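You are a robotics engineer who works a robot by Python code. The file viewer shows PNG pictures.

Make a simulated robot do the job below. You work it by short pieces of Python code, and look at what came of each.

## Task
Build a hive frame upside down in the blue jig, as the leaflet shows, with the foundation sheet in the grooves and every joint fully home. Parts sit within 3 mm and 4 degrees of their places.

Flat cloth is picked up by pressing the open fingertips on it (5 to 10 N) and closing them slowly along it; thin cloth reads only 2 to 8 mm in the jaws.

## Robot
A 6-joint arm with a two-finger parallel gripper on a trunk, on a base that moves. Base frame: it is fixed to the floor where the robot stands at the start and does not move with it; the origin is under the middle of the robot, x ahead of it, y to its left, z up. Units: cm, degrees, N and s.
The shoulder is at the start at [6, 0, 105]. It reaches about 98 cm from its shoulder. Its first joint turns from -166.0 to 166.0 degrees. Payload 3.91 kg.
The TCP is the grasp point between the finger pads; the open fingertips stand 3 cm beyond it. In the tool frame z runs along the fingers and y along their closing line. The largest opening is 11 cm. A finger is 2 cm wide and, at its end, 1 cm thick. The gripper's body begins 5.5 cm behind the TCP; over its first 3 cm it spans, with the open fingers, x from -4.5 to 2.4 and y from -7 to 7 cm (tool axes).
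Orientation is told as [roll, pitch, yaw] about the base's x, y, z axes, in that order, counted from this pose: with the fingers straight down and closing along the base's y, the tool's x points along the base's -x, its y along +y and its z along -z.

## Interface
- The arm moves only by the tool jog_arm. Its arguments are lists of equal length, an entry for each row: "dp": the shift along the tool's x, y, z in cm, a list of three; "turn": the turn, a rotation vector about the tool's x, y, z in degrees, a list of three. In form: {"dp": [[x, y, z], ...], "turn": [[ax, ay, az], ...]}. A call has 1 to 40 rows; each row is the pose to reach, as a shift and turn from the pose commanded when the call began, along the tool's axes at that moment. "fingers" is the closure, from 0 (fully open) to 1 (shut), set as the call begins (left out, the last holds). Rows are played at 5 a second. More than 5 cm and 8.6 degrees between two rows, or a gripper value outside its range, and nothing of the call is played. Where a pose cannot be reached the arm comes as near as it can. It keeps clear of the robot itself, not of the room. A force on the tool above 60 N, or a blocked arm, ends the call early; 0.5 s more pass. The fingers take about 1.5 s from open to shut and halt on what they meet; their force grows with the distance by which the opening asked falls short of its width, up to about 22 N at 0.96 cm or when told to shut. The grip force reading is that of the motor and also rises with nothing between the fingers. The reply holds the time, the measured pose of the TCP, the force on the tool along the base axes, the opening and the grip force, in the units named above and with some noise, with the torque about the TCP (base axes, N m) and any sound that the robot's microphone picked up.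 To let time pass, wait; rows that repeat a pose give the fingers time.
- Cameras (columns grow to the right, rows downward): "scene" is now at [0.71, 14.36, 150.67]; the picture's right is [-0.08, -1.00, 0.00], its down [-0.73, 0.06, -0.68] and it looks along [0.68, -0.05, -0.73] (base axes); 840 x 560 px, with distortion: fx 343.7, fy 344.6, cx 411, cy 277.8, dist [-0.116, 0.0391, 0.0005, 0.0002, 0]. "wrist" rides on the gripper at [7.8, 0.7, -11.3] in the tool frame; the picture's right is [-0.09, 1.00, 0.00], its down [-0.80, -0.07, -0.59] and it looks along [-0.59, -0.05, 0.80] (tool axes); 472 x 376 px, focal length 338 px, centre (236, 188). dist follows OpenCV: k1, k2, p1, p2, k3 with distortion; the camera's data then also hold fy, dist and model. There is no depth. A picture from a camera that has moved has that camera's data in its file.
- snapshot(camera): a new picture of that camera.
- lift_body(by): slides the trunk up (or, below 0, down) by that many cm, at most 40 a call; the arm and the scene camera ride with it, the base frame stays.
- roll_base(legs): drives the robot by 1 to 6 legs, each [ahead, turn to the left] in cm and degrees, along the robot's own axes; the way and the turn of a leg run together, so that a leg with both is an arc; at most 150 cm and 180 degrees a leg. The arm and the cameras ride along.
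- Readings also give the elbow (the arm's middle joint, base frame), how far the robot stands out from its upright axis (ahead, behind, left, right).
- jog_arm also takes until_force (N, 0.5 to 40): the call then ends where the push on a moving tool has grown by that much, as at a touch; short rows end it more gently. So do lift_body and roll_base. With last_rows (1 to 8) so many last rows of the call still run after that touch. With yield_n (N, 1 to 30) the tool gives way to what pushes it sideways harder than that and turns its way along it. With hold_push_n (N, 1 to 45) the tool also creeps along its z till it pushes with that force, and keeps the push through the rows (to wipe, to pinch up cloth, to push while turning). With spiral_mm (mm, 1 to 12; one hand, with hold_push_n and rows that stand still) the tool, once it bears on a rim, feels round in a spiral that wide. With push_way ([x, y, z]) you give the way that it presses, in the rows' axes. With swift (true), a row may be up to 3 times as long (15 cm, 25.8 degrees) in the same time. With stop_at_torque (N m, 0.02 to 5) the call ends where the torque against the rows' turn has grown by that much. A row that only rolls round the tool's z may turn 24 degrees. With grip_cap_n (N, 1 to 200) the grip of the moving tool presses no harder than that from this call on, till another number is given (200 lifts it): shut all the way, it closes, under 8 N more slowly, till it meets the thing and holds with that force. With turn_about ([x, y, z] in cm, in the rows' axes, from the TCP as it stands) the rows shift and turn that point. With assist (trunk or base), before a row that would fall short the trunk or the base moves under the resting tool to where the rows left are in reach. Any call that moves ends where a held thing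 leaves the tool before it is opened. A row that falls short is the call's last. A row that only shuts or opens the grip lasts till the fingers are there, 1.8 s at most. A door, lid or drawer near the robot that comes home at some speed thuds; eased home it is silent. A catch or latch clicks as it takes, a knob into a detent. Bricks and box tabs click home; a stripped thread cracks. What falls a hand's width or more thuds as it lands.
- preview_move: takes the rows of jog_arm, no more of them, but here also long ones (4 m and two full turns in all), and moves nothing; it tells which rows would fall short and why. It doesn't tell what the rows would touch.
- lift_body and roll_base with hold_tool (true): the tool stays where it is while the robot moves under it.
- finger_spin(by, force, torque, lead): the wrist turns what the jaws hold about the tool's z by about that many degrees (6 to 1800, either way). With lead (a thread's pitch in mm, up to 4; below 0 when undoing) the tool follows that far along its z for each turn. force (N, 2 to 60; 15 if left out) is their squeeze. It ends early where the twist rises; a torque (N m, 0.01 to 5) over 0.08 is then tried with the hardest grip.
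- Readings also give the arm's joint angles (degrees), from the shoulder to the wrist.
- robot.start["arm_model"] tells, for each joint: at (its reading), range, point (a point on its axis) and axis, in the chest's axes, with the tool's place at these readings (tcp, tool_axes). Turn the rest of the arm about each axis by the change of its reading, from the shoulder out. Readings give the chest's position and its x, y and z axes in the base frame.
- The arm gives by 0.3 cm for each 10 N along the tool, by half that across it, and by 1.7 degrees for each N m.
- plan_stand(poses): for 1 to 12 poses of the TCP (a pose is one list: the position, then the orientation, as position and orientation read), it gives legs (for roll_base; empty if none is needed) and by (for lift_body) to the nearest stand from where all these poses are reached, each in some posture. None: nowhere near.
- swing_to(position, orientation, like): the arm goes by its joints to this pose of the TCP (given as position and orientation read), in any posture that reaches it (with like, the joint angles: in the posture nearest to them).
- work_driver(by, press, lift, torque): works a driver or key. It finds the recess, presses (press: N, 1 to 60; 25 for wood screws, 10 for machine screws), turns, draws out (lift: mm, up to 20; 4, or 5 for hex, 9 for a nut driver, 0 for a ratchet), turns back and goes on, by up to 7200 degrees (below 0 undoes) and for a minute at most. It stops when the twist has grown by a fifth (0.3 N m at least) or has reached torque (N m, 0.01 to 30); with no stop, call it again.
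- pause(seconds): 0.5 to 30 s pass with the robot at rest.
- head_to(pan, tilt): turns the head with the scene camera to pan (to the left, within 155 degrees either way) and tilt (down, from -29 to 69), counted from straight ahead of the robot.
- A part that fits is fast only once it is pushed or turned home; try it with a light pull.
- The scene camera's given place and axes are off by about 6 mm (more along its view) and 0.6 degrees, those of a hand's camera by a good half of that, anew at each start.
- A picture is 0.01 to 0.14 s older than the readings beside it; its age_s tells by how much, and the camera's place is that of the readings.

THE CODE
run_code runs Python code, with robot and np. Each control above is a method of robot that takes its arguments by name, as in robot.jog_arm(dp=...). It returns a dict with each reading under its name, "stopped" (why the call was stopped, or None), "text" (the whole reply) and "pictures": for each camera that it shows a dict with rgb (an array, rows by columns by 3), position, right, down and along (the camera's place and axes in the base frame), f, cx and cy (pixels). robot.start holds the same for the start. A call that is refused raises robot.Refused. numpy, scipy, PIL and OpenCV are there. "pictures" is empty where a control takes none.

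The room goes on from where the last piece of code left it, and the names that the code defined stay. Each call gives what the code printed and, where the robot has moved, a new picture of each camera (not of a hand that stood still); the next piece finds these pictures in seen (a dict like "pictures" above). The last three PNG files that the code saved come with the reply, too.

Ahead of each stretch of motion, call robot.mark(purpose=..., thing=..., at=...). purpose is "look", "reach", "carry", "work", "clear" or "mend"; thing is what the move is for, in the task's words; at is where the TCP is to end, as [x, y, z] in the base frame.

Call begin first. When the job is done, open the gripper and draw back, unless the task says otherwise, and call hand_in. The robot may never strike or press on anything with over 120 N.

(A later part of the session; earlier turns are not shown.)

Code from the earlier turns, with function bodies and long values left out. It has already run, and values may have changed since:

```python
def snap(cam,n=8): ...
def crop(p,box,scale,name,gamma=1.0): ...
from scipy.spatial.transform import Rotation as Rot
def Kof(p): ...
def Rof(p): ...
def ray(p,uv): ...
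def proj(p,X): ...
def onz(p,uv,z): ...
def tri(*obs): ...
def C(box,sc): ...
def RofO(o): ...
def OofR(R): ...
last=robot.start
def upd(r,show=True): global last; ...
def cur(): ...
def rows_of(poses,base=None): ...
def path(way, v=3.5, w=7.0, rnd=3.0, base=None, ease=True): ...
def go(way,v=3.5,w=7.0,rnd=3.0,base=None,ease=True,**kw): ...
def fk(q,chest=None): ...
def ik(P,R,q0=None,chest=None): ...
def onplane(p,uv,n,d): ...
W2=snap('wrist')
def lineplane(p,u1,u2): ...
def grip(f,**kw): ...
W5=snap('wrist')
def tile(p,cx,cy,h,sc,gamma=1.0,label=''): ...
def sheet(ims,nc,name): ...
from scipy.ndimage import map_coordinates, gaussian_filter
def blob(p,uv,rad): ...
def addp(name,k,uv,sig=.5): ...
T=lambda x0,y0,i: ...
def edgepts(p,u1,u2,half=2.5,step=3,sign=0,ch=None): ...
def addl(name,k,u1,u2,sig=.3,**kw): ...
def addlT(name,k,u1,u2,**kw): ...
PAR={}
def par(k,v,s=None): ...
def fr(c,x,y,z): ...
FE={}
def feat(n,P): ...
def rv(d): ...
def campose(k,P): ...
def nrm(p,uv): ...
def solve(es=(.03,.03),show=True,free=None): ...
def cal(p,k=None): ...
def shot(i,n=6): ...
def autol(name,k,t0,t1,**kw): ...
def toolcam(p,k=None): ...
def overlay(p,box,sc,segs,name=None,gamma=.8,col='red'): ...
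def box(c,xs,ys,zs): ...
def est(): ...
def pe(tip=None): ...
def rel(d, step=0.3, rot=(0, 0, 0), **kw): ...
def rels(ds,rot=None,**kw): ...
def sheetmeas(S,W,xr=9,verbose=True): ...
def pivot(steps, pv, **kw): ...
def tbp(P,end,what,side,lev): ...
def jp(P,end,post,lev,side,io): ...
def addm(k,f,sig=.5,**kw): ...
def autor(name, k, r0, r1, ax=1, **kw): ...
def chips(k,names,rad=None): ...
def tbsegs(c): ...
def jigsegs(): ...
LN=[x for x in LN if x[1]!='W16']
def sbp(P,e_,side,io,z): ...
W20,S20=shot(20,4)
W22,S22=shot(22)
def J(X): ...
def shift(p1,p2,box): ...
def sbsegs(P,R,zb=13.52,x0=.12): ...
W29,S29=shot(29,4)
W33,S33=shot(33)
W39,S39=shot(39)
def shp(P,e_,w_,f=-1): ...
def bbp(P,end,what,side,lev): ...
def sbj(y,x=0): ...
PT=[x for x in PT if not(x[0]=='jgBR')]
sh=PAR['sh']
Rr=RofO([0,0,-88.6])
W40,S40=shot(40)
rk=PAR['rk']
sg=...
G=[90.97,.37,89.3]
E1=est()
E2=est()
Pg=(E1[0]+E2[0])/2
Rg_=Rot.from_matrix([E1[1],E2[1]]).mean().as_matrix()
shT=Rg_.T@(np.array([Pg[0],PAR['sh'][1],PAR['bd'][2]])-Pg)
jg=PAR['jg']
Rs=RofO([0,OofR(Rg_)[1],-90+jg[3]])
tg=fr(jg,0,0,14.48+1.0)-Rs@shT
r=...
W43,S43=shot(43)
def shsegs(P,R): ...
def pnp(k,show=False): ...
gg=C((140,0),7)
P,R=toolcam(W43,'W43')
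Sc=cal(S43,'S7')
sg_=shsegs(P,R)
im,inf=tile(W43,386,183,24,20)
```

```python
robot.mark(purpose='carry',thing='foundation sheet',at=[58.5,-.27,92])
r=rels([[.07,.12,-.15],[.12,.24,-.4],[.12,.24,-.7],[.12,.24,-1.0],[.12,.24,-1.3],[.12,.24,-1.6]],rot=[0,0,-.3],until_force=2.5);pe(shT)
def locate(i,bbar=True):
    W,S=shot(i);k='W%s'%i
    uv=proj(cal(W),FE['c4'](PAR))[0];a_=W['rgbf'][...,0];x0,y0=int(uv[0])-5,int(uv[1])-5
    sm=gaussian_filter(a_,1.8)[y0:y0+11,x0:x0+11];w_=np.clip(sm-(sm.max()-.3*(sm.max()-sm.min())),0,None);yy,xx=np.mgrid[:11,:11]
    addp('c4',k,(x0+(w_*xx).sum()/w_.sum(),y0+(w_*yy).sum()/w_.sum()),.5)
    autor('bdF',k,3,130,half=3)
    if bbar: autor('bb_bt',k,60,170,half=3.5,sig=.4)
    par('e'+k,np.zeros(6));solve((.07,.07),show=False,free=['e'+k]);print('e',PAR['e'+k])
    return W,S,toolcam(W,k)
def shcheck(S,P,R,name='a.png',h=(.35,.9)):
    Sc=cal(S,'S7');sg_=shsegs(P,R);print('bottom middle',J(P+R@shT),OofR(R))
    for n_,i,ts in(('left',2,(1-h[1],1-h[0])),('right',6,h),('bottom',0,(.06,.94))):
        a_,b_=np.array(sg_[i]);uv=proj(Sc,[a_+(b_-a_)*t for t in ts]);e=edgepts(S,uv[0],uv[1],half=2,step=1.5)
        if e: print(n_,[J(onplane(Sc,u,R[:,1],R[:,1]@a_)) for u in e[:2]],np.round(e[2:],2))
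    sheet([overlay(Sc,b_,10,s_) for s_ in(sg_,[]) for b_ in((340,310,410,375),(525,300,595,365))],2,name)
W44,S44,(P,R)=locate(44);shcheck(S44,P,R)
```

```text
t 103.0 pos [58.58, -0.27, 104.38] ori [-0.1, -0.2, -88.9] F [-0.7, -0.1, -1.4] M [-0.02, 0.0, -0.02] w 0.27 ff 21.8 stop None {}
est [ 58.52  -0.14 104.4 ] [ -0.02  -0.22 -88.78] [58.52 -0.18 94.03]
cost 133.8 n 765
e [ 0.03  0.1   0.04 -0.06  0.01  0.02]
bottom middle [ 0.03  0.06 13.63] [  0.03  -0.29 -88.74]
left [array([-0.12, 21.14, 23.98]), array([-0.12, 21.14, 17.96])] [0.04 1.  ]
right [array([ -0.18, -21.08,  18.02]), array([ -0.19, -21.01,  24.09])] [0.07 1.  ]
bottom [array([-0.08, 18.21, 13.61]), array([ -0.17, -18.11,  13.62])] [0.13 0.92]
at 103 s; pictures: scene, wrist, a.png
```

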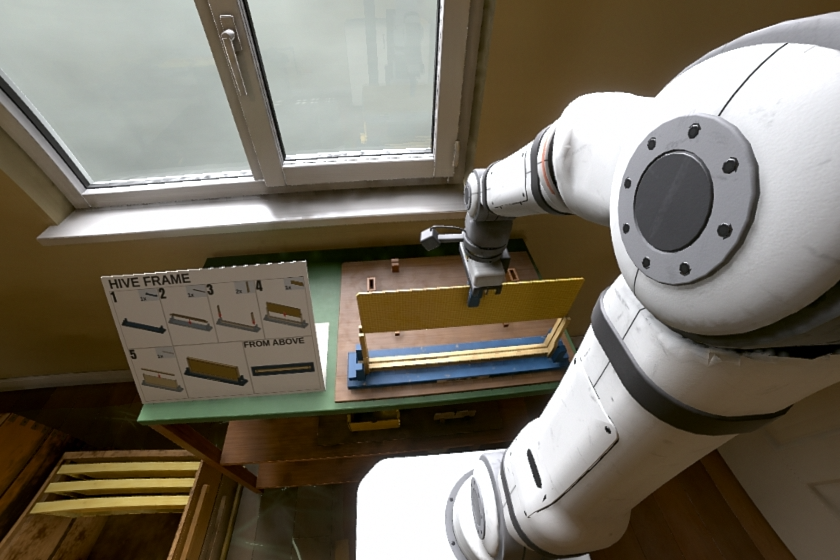

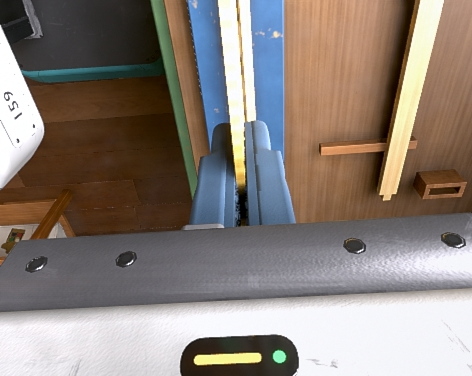

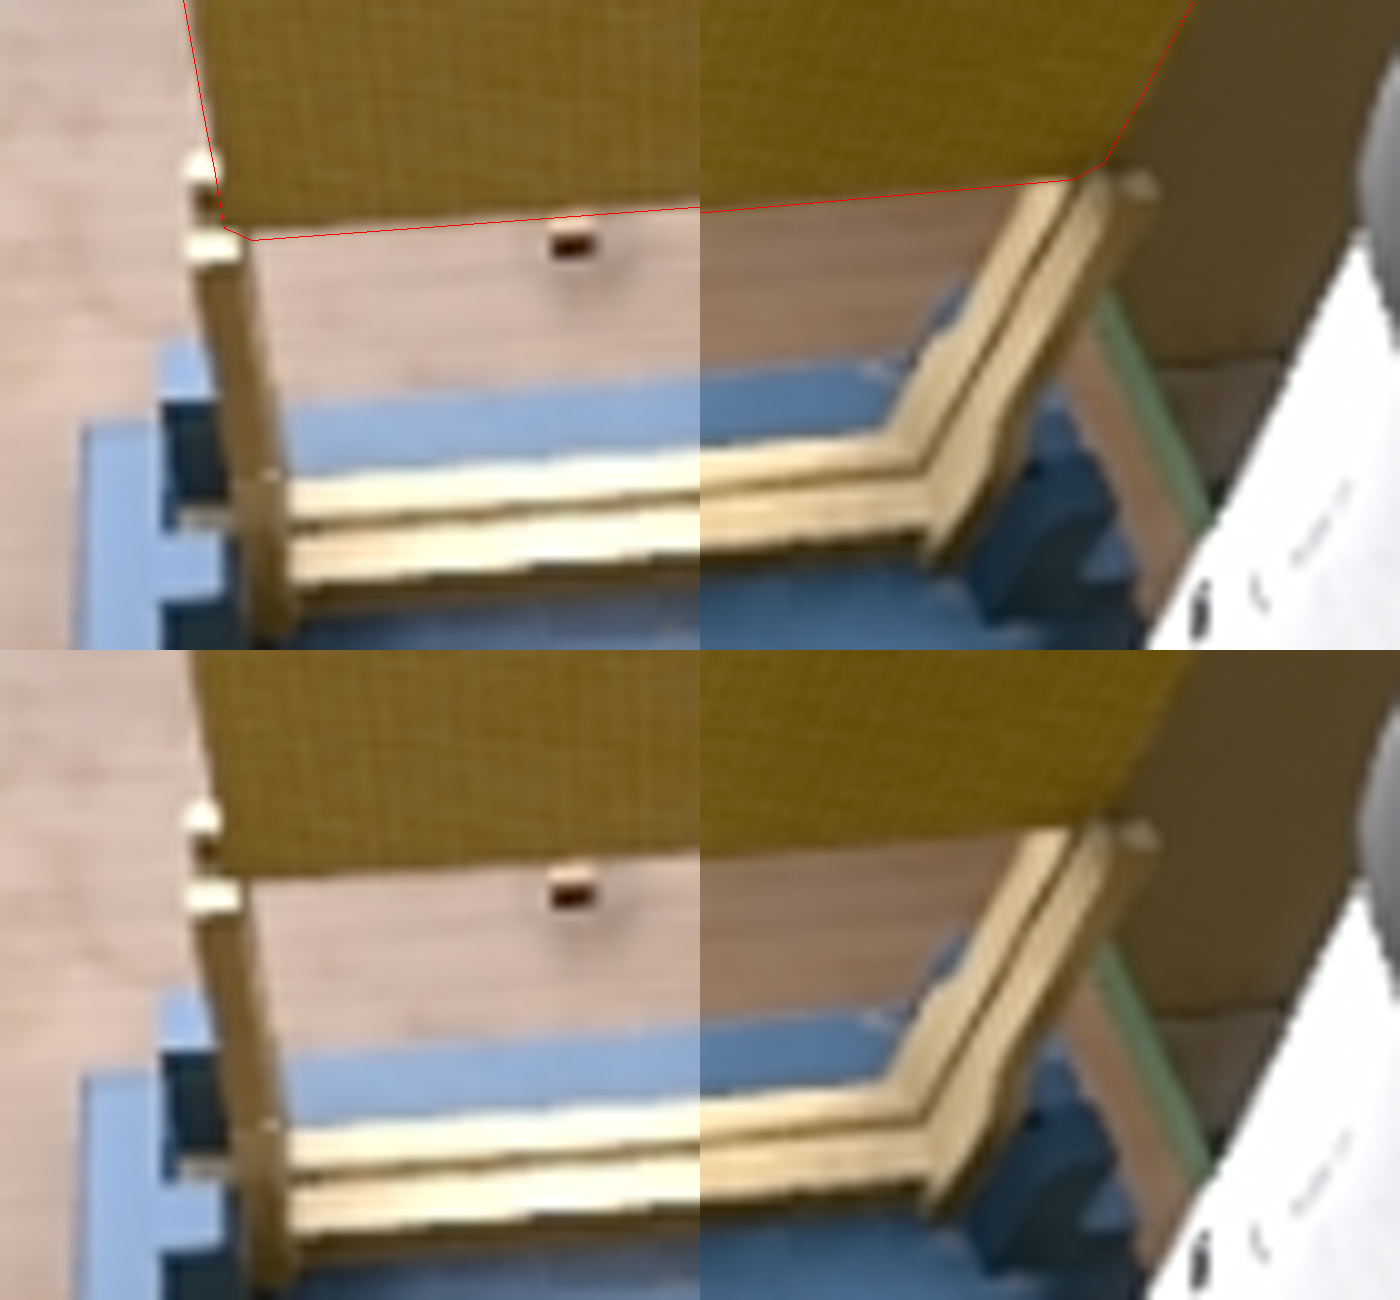

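```python
zs=np.r_[.25,.5,.8,1.1,1.4,1.7,2.0,2.4,np.arange(2.85,11.0,.48),11.3]
r=rels([[-.06*min(1,z/2),-.04*z/11,-z] for z in zs],until_force=2.5);pe(shT)
W45,S45,(P,R)=locate(45,bbar=last['position'][2]>99);shcheck(S45,P,R)
crop(S45,(335,290,595,400),6,'b.png',.8)
overlay(cal(W45,'W45'),(190,0,290,130),9,tbsegs(jg),'c.png',gamma=1.5);0
```

```text
t 108.7 pos [58.47, -0.24, 93.1] ori [0.0, -0.2, -88.9] F [0.5, -0.7, -0.3] M [0.01, 0.0, 0.01] w 0.27 ff 21.9 stop None {}
est [58.48 -0.22 93.11] [ -0.04  -0.14 -88.81] [58.47 -0.25 82.74]
check bdF W45 [ 0.05 -0.01] [-0.28  0.07] (np.float64(0.6723155722419302), np.float64(1.0))
cost 134.5 n 775
e [ 0.01  0.04  0.03 -0.01  0.01 -0.01]
bottom middle [-0.02 -0.    2.29] [ -0.05  -0.13 -88.76]
left [array([-0.14, 21.04, 12.71]), array([-0.14, 21.16,  6.67])] [0.18 1.  ]
right [array([ -0.23, -21.55,   6.29]), array([ -0.22, -21.2 ,  12.62])] [0.13 0.83]
bottom [array([-0.11, 18.15,  1.95]), array([ -0.22, -18.27,   1.95])] [0.15 0.8 ]
at 109 s; pictures: scene, wrist, a.png, b.png, c.png
```

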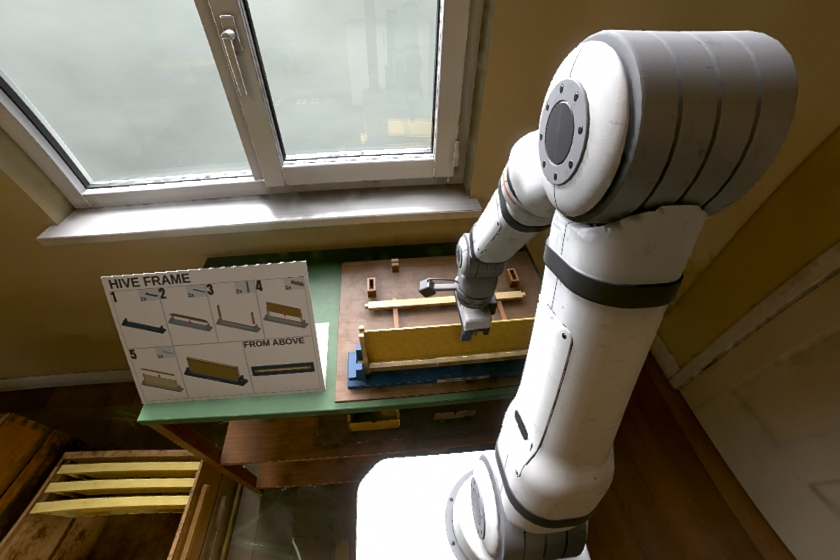

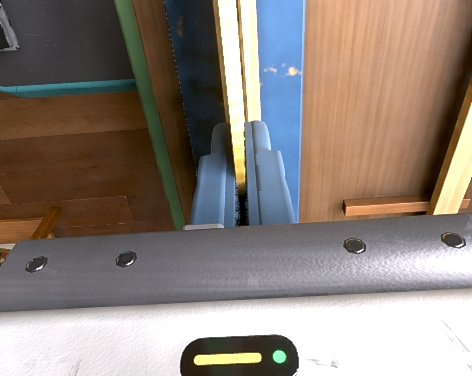

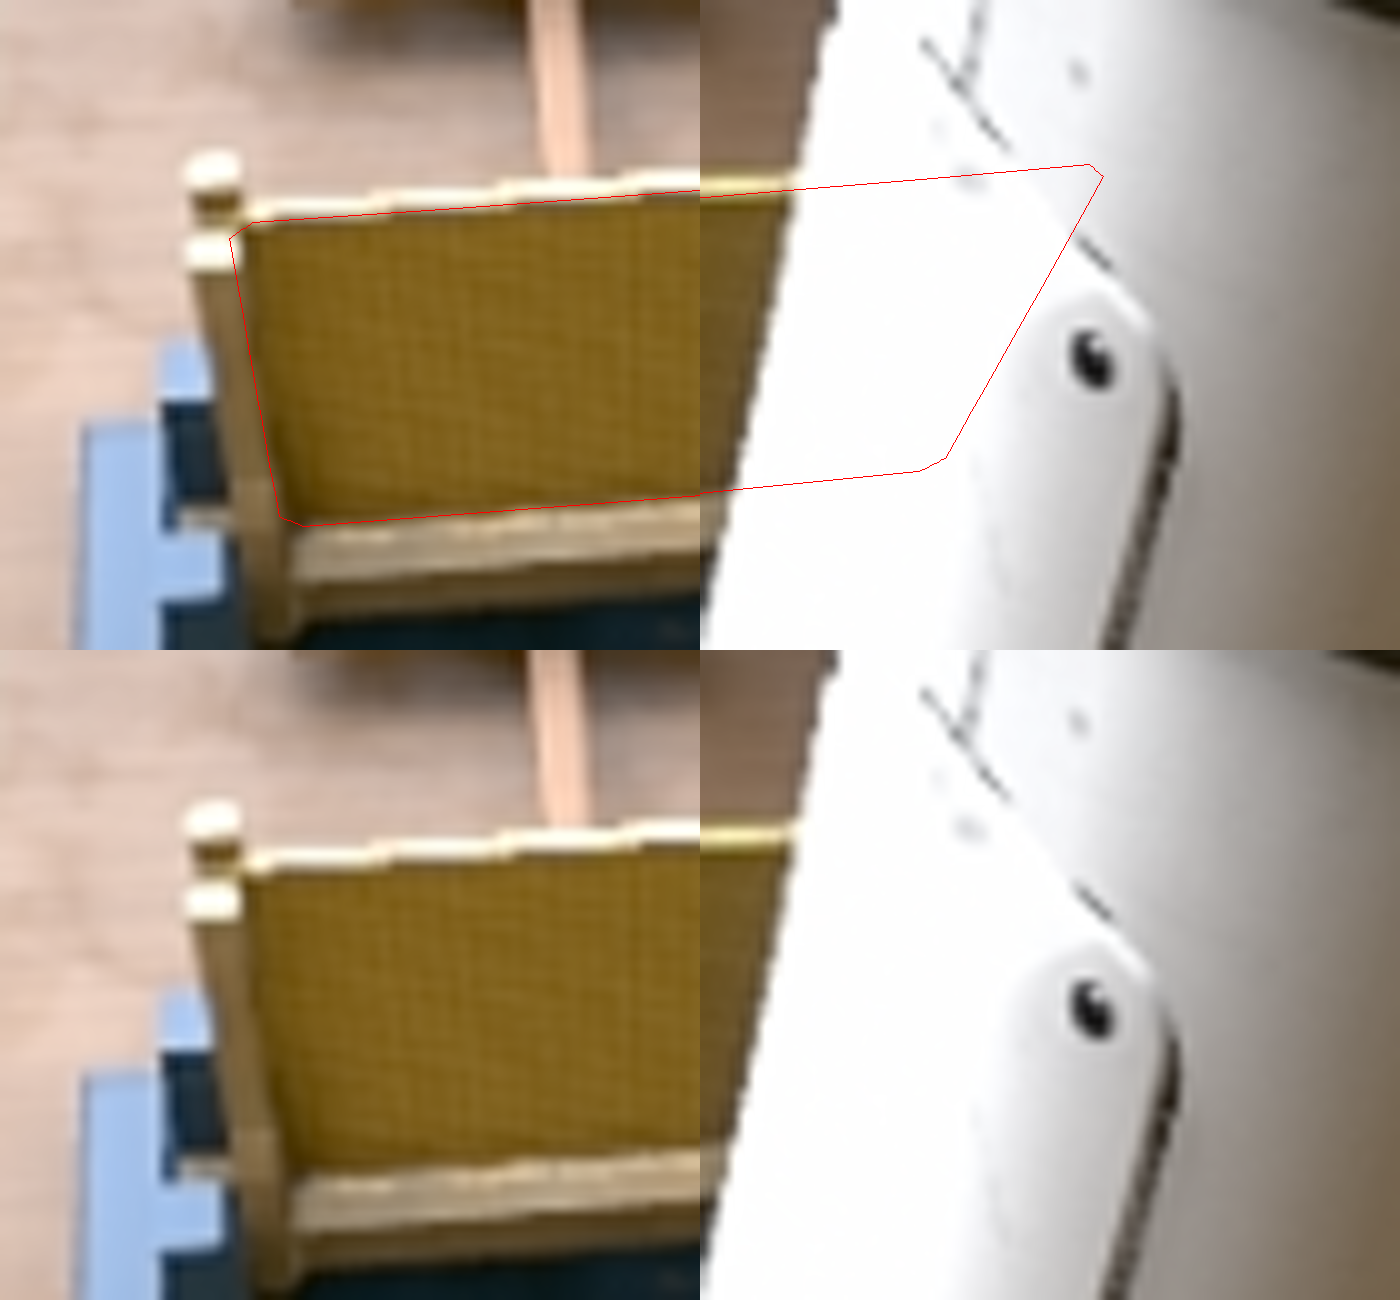

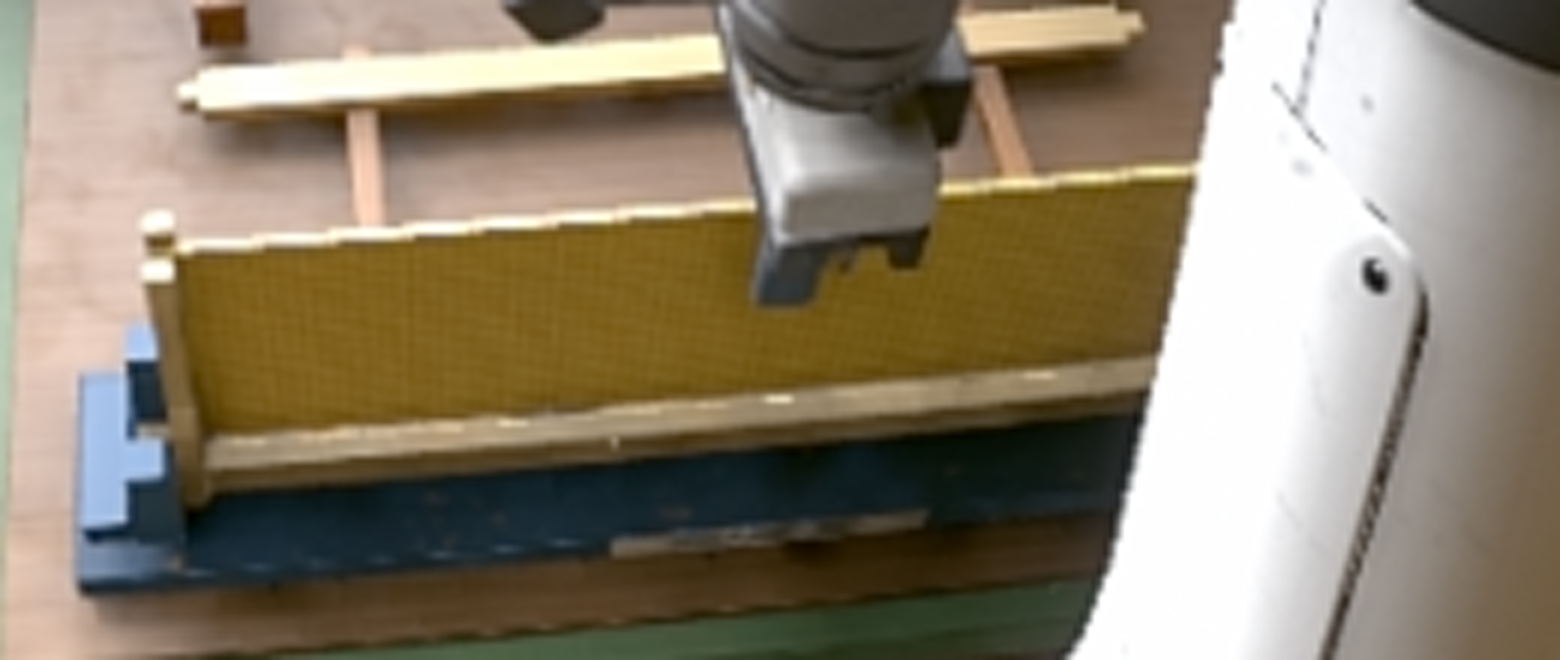

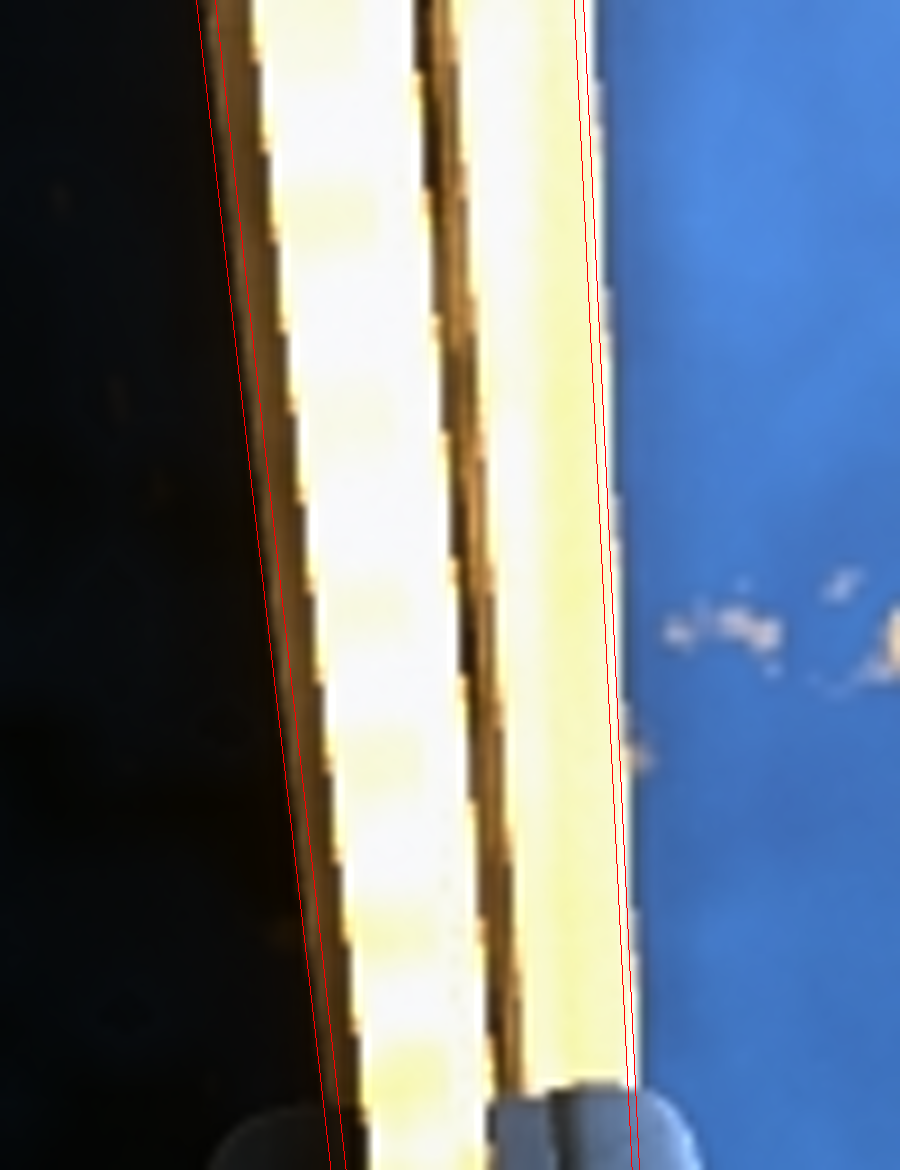

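```python
robot.mark(purpose='work',thing='foundation sheet',at=[58.5,-.27,91.8])
r=rels([[.01,0,-z] for z in(.2,.4,.6,.8,.95,1.1,1.25,1.4,1.55,1.7,1.85)],until_force=7);pe(shT)
W46,S46,(P,R)=locate(46,bbar=False);print(J(P+R@shT),OofR(R))
overlay(cal(S46,'S7'),(335,290,595,400),6,shsegs(P,R),'b.png')
sheet([overlay(W_,(190,0,290,220),6,[],gamma=1.5) for W_ in(W45,W46)],2,'a.png')
```

```text
t 110.9 pos [58.56, -0.2, 92.25] ori [0.0, -0.1, -88.8] F [-0.1, 0.3, 1.5] M [-0.03, -0.02, 0.02] w 0.27 ff 22.4 stop stopped in row 8: the force on the tool changed by as much as was asked; the commanded pose now lies on the row's line, as far along as the tool got {}
est [58.66 -0.24 92.23] [  0.01  -0.17 -88.77] [58.66 -0.27 81.86]
check bdF W46 [ 2.73 -0.69] [ 0.48 -0.12] (np.float64(0.17226091667576668), np.float64(0.8372093023255814))
cost 142.7 n 785
e [-0.11  0.   -0.02  0.02 -0.   -0.07]
[0.12 0.01 1.4 ] [ -0.04  -0.17 -88.7 ]
at 111 s; pictures: scene, wrist, b.png, a.png
```

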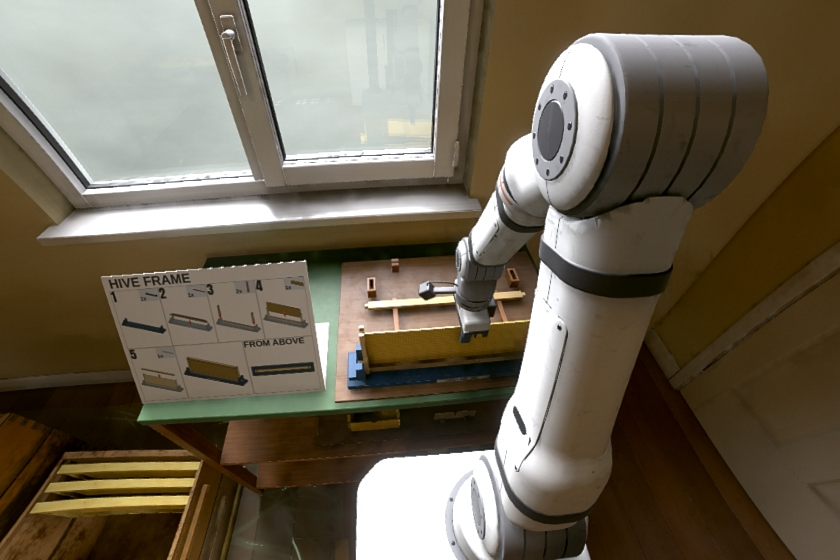

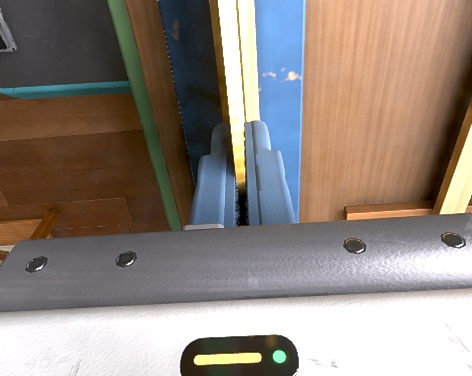

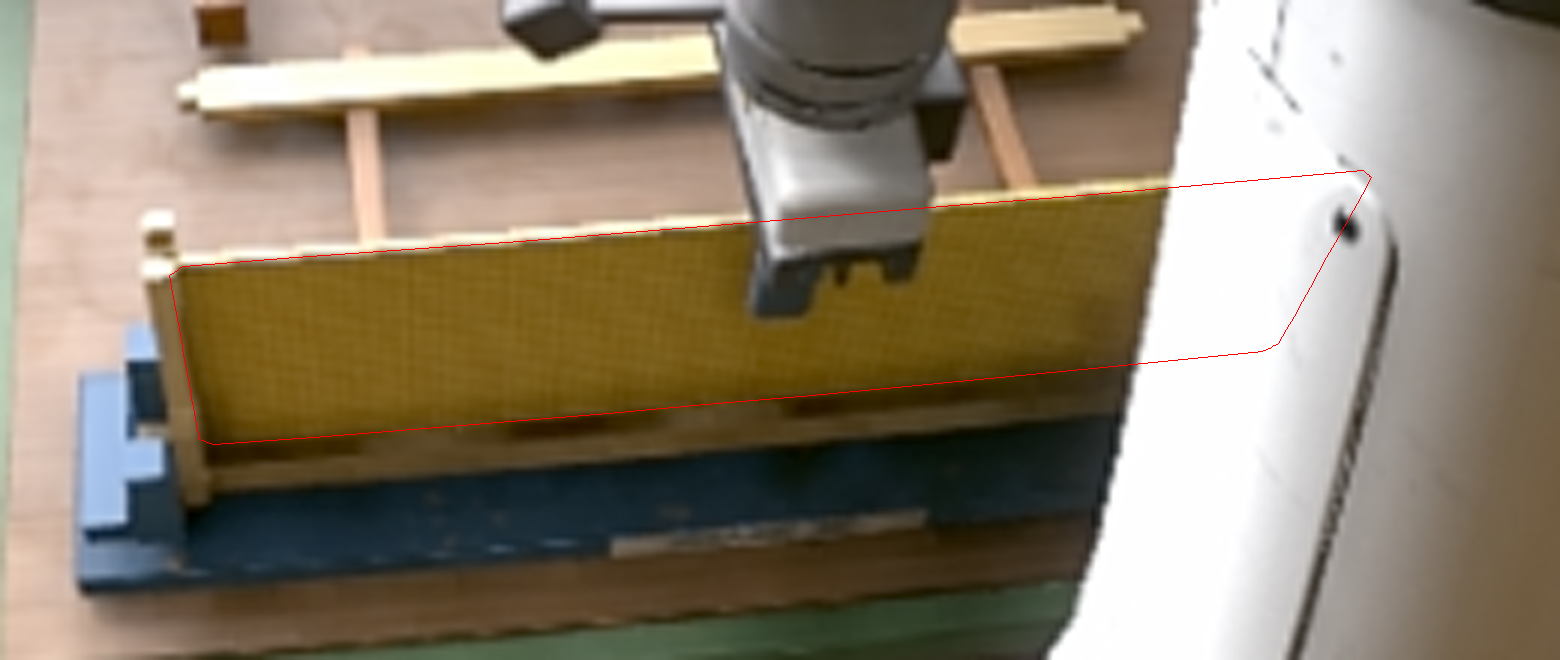

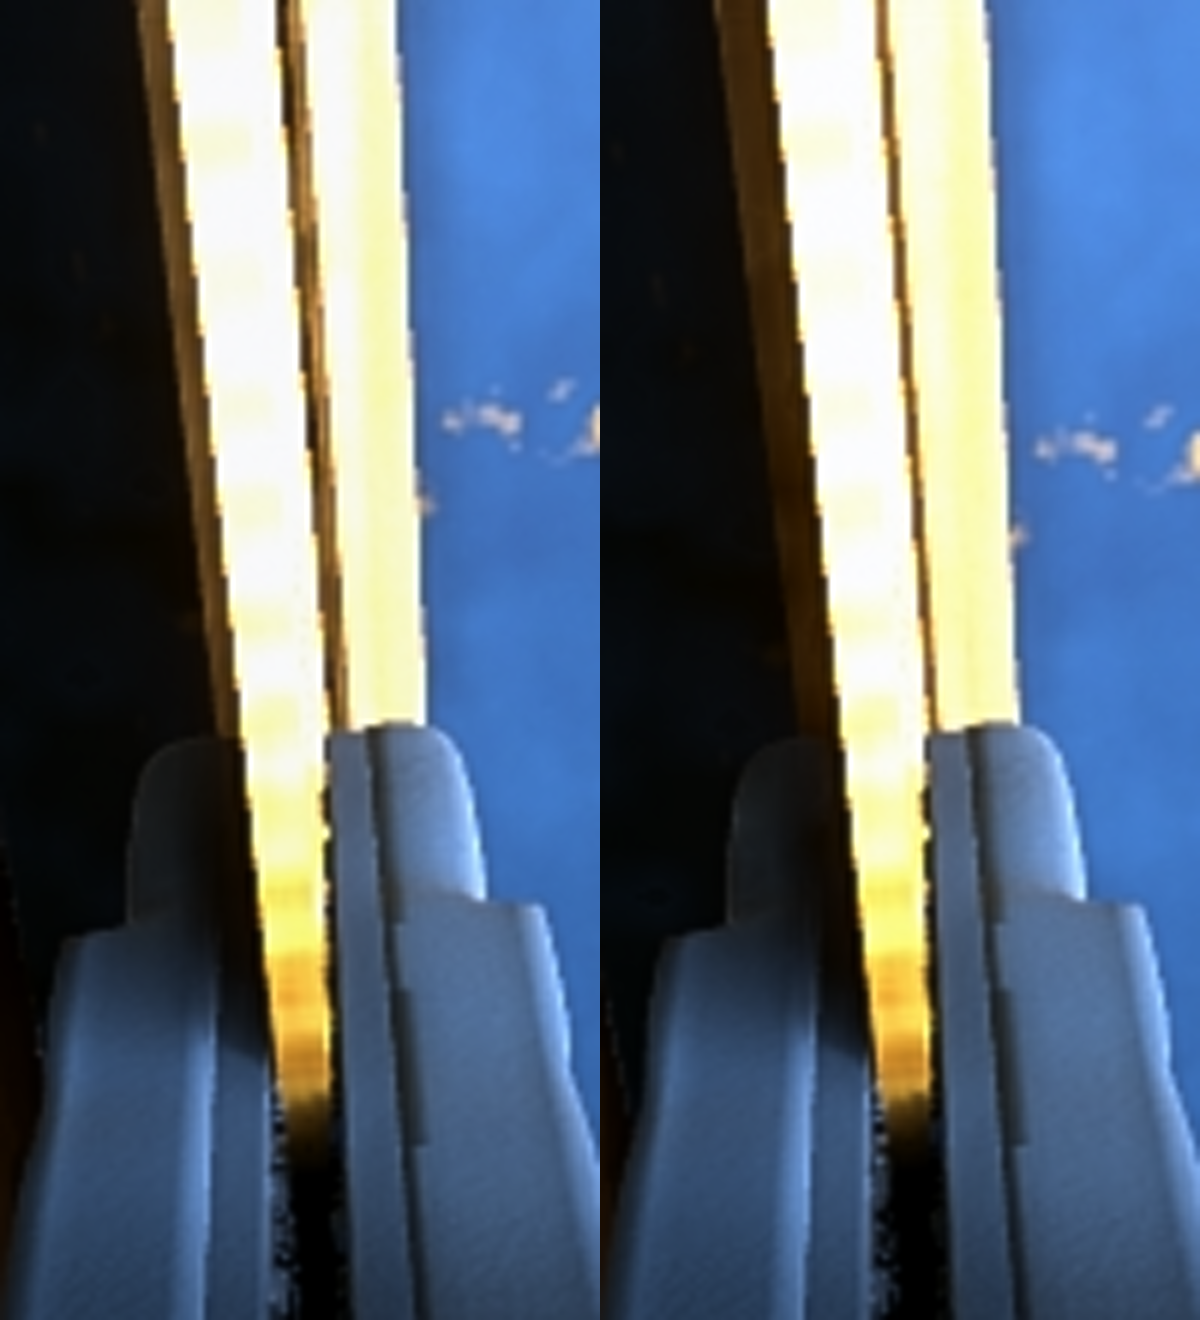

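```python
def gl(z,y): return [fr(PAR['jg'],-.25,y,z),fr(PAR['jg'],.25,y,z)]
ims=[]
for W_,k in((W33,'W33'),(W22,'W22'),(W29,None)):
    uv=proj(cal(W_,k),fr(jg,0,20.85*(-1 if k=='W33' else 1),1.75))[0];im,inf=tile(W_,uv[0],uv[1],12,20,1.5);ims.append(im);print(inf,[proj(cal(W_,k),fr(jg,0,20.85*(-1 if k=='W33' else 1),z))[0] for z in(1.75,1.25)])
for W_,k in((W2,'W2'),(W5,'W5'),(W20,'W20')):
    c_=np.mean([sbp(PAR,'L',s_,'i',1) for s_ in 'fb'],0);uv=proj(cal(W_,k),c_-[0,0,1])[0];x0,y0=int(uv[0])-12,int(uv[1])-12
    h=12 if k!='W20' else 24
    ims.append(overlay(cal(W_,k),(int(uv[0])-h,int(uv[1])-h,int(uv[0])+h,int(uv[1])+h),240//h,[[c_+[-.5,0,-d],c_+[.5,0,-d]] for d in(0,1,1.5,2)],gamma=1))
sheet(ims,3,'a.png')
```

```text
(224, 54, 20) [array([236.66,  66.74]), array([236.63,  64.68])]
(224, 35, 20) [array([236.62,  47.06]), array([236.61,  45.48])]
(229, 79, 20) [array([241.44,  91.58]), array([241.33,  88.45])]
at 111 s; pictures: a.png
```

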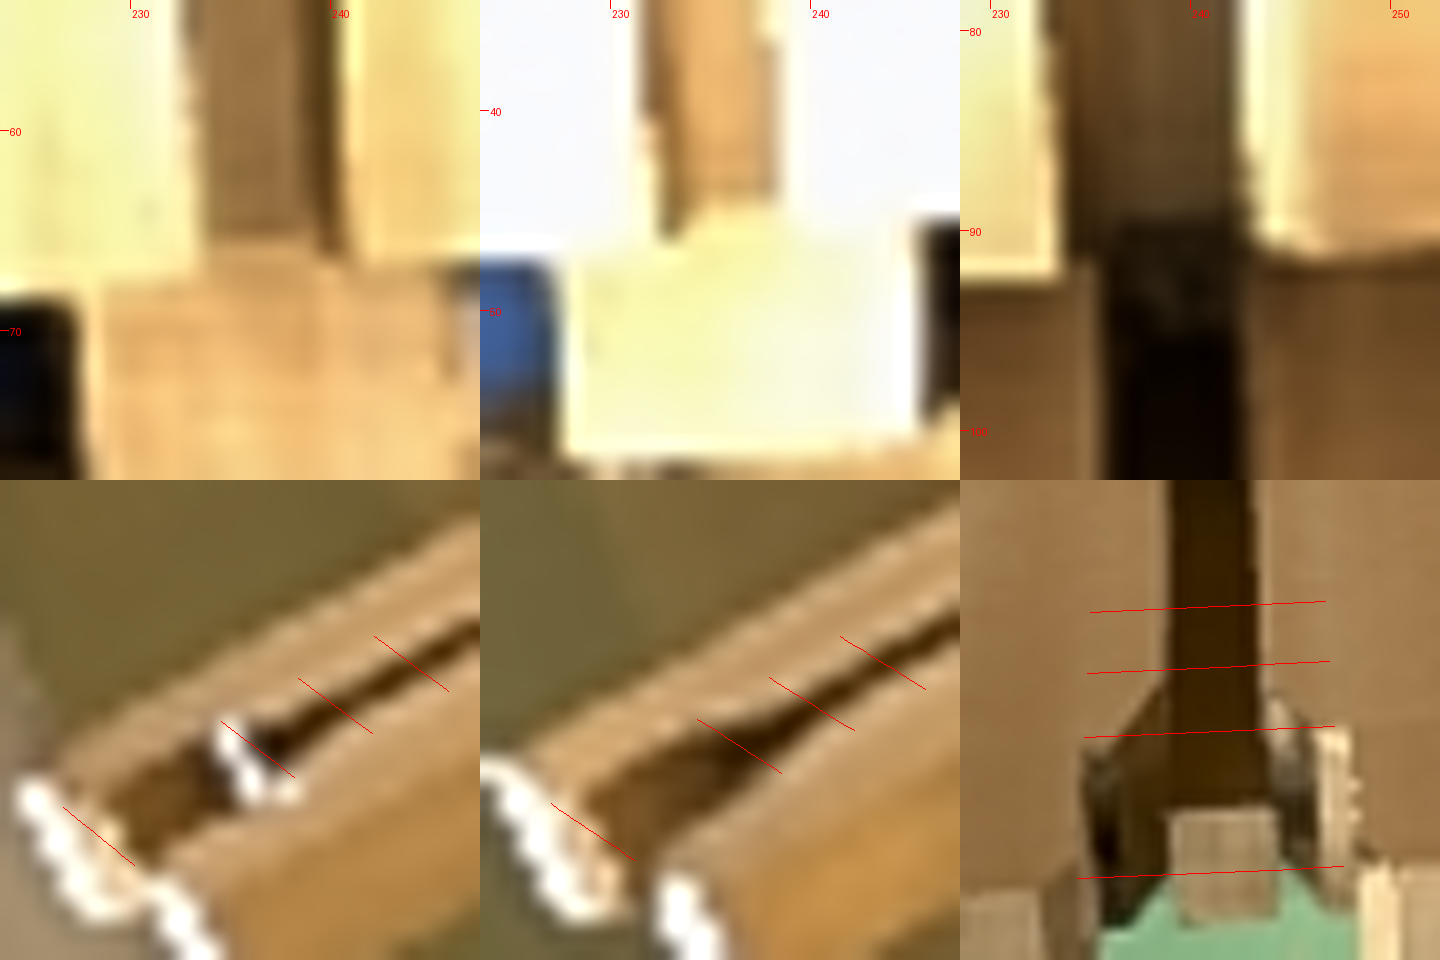

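```python
r=rels([[-.08,0,-.08],[-.12,0,-.2],[-.12,0,-.32],[-.12,0,-.32],[-.12,0,-.32]]);pe(shT)
W47,S47,(P,R)=locate(47,bbar=False);print(J(P+R@shT),OofR(R))
for n_,bx in dict(chips=(258,62,300,86),rail=(338,200,380,218)).items(): print(n_,shift(W46,W47,bx),shift(W45,W46,bx))
def topedge(S,ys=(18,3),z=13.4):
    Sc=cal(S,'S7');uv=proj(Sc,[fr(jg,-.1,y,z) for y in ys]);e=edgepts(S,uv[0],uv[1],half=2.5,step=1.5,ch=[0,0,-1]);nn=rv([0,0,jg[3]])[:,0]
    return [J(onplane(Sc,u,nn,nn@fr(jg,-.15,0,0))) for u in e[:2]]
print(topedge(S45,z=14.3),topedge(S46),topedge(S47))
sheet([overlay(W_,(190,0,290,220),6,[],gamma=1.5) for W_ in(W46,W47)],2,'a.png')
```

```text
t 111.9 pos [58.38, -0.09, 92.18] ori [0.4, -0.2, -88.8] F [-0.8, -2.2, 8.4] M [-0.21, -0.03, -0.08] w 0.27 ff 22.3 stop None {'mean force': [0.01, -0.56, 8.7]}
est [58.46 -0.11 92.25] [  0.44  -0.16 -88.69] [58.54 -0.13 81.88]
cost 147.8 n 795
e [-0.05  0.02  0.03  0.    0.01 -0.05]
[0.05 0.11 1.46] [  0.43  -0.14 -88.6 ]
chips (array([1.1 , 0.98]), 0.987) (array([-1.12,  4.75]), 0.954)
rail (array([0.39, 0.06]), 0.992) (array([11.77, 22.42]), 0.245)
[array([-0.15, 18.  , 14.28]), array([-0.15,  3.  , 14.23])] [array([-0.15, 18.  , 13.49]), array([-0.15,  3.01, 13.43])] [array([-0.15, 18.  , 13.23]), array([-0.15,  2.97, 13.15])]
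at 112 s; pictures: scene, wrist, a.png
```

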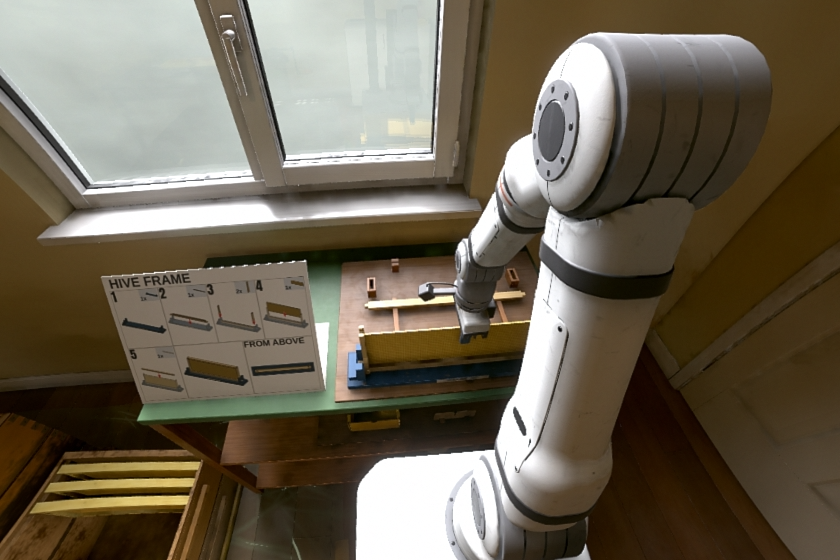

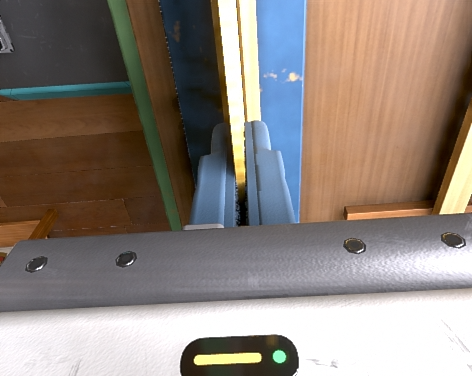

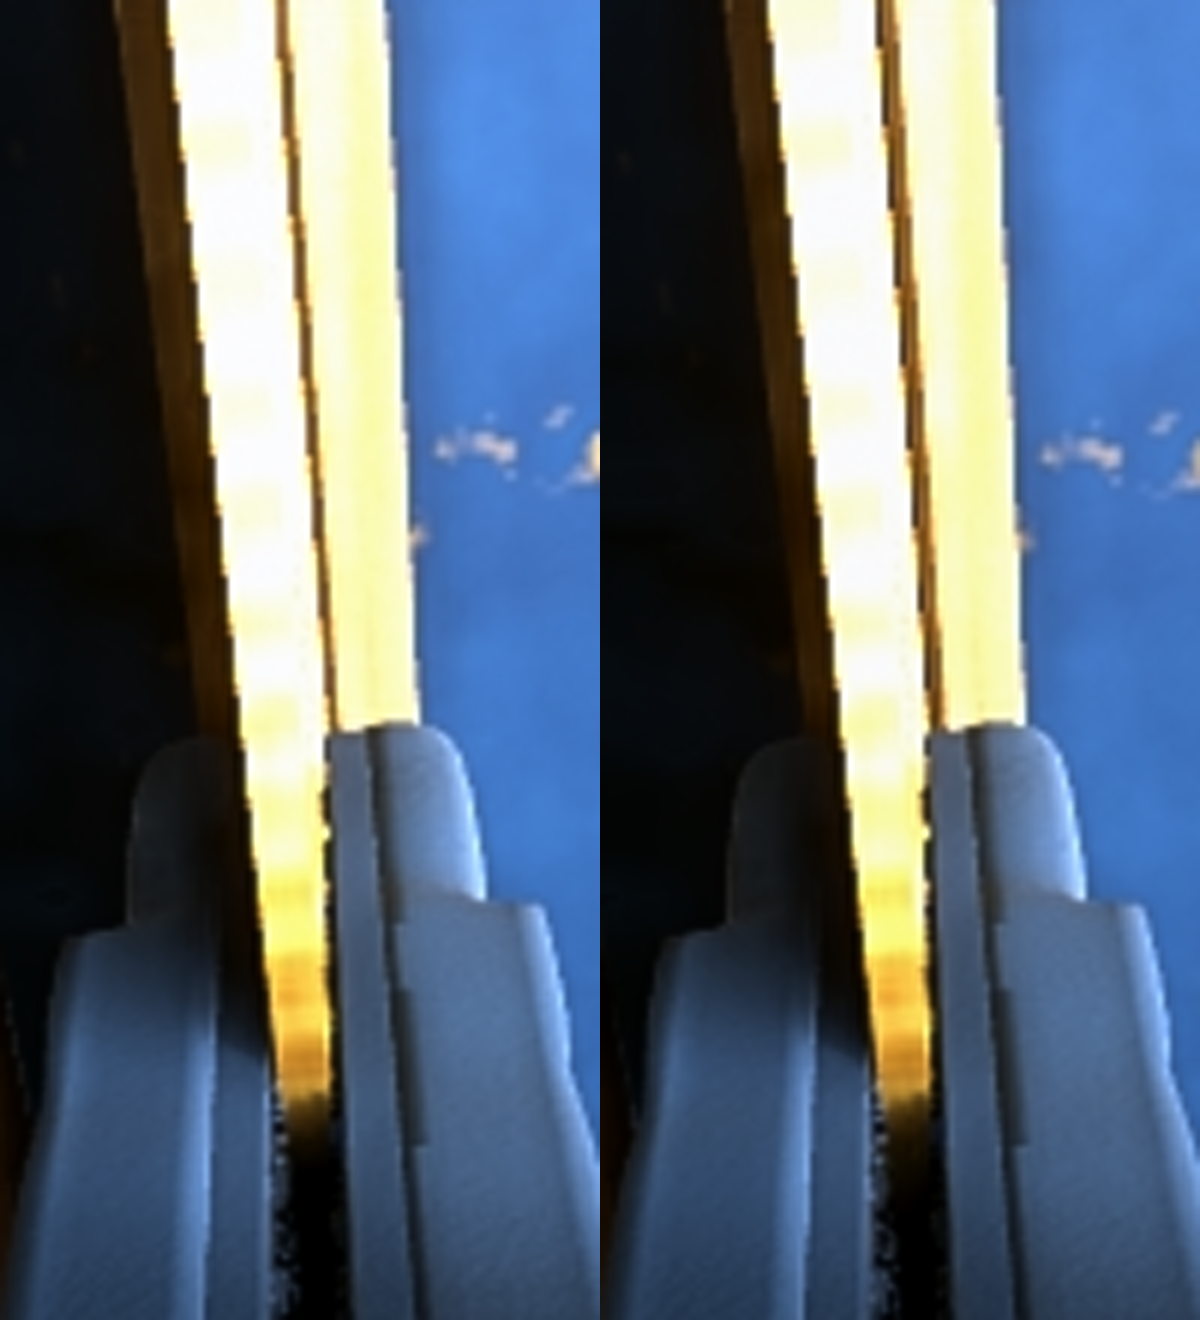

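```python
LN=[x for x in LN if not(x[0]=='bdF' and x[1] in('W45','W46','W47'))]
robot.mark(purpose='clear',thing='foundation sheet',at=[58.5,-.2,99])
r=rels([[.04,0,.15],[.05,0,.28],[.05,0,.33],[.05,0,.38]],fingers=0.6)
P,R=est();bb=PAR['bb'];G=[bb[0],bb[1],82.4]
robot.mark(purpose='reach',thing='bottom bar',at=G)
Rr=RofO([0,0,-88.55])
r=go([([P[0],P[1],100],Rr),([70,0,98.5],Rr),([bb[0],bb[1],91],Rr),([bb[0],bb[1],86.5],Rr)],v=3,rnd=2,base=est());pe()
W48,S48=shot(48)
overlay(cal(W48),(0,0,472,240),3,[FE['bb_ft'](PAR),FE['bb_bt'](PAR)],'a.png',gamma=1)
print(topedge(S48),topedge(S48,(0,-10)))
crop(S48,(335,280,595,400),6,'b.png',.8)
```

```text
t 112.9 pos [58.33, -0.35, 92.19] ori [0.4, -0.1, -88.7] F [1.2, 0.4, 0.2] M [-0.01, -0.03, -0.02] w 4.34 ff 0.0 stop None {}
t 116.1 pos [76.53, 0.35, 86.29] ori [-0.3, 0.4, -88.7] F [0.7, 0.4, -0.1] M [0.0, -0.02, 0.04] w 4.34 ff 0.1 stop None {}
est [76.6   0.36 86.35] [ -0.24   0.43 -88.63] 
[array([-0.15, 18.  , 13.39]), array([-0.15,  2.99, 13.29])] [array([-0.15, -0.01, 13.29]), array([-0.15, -9.96, 13.5 ])]
at 116 s; pictures: scene, wrist, a.png, b.png
```

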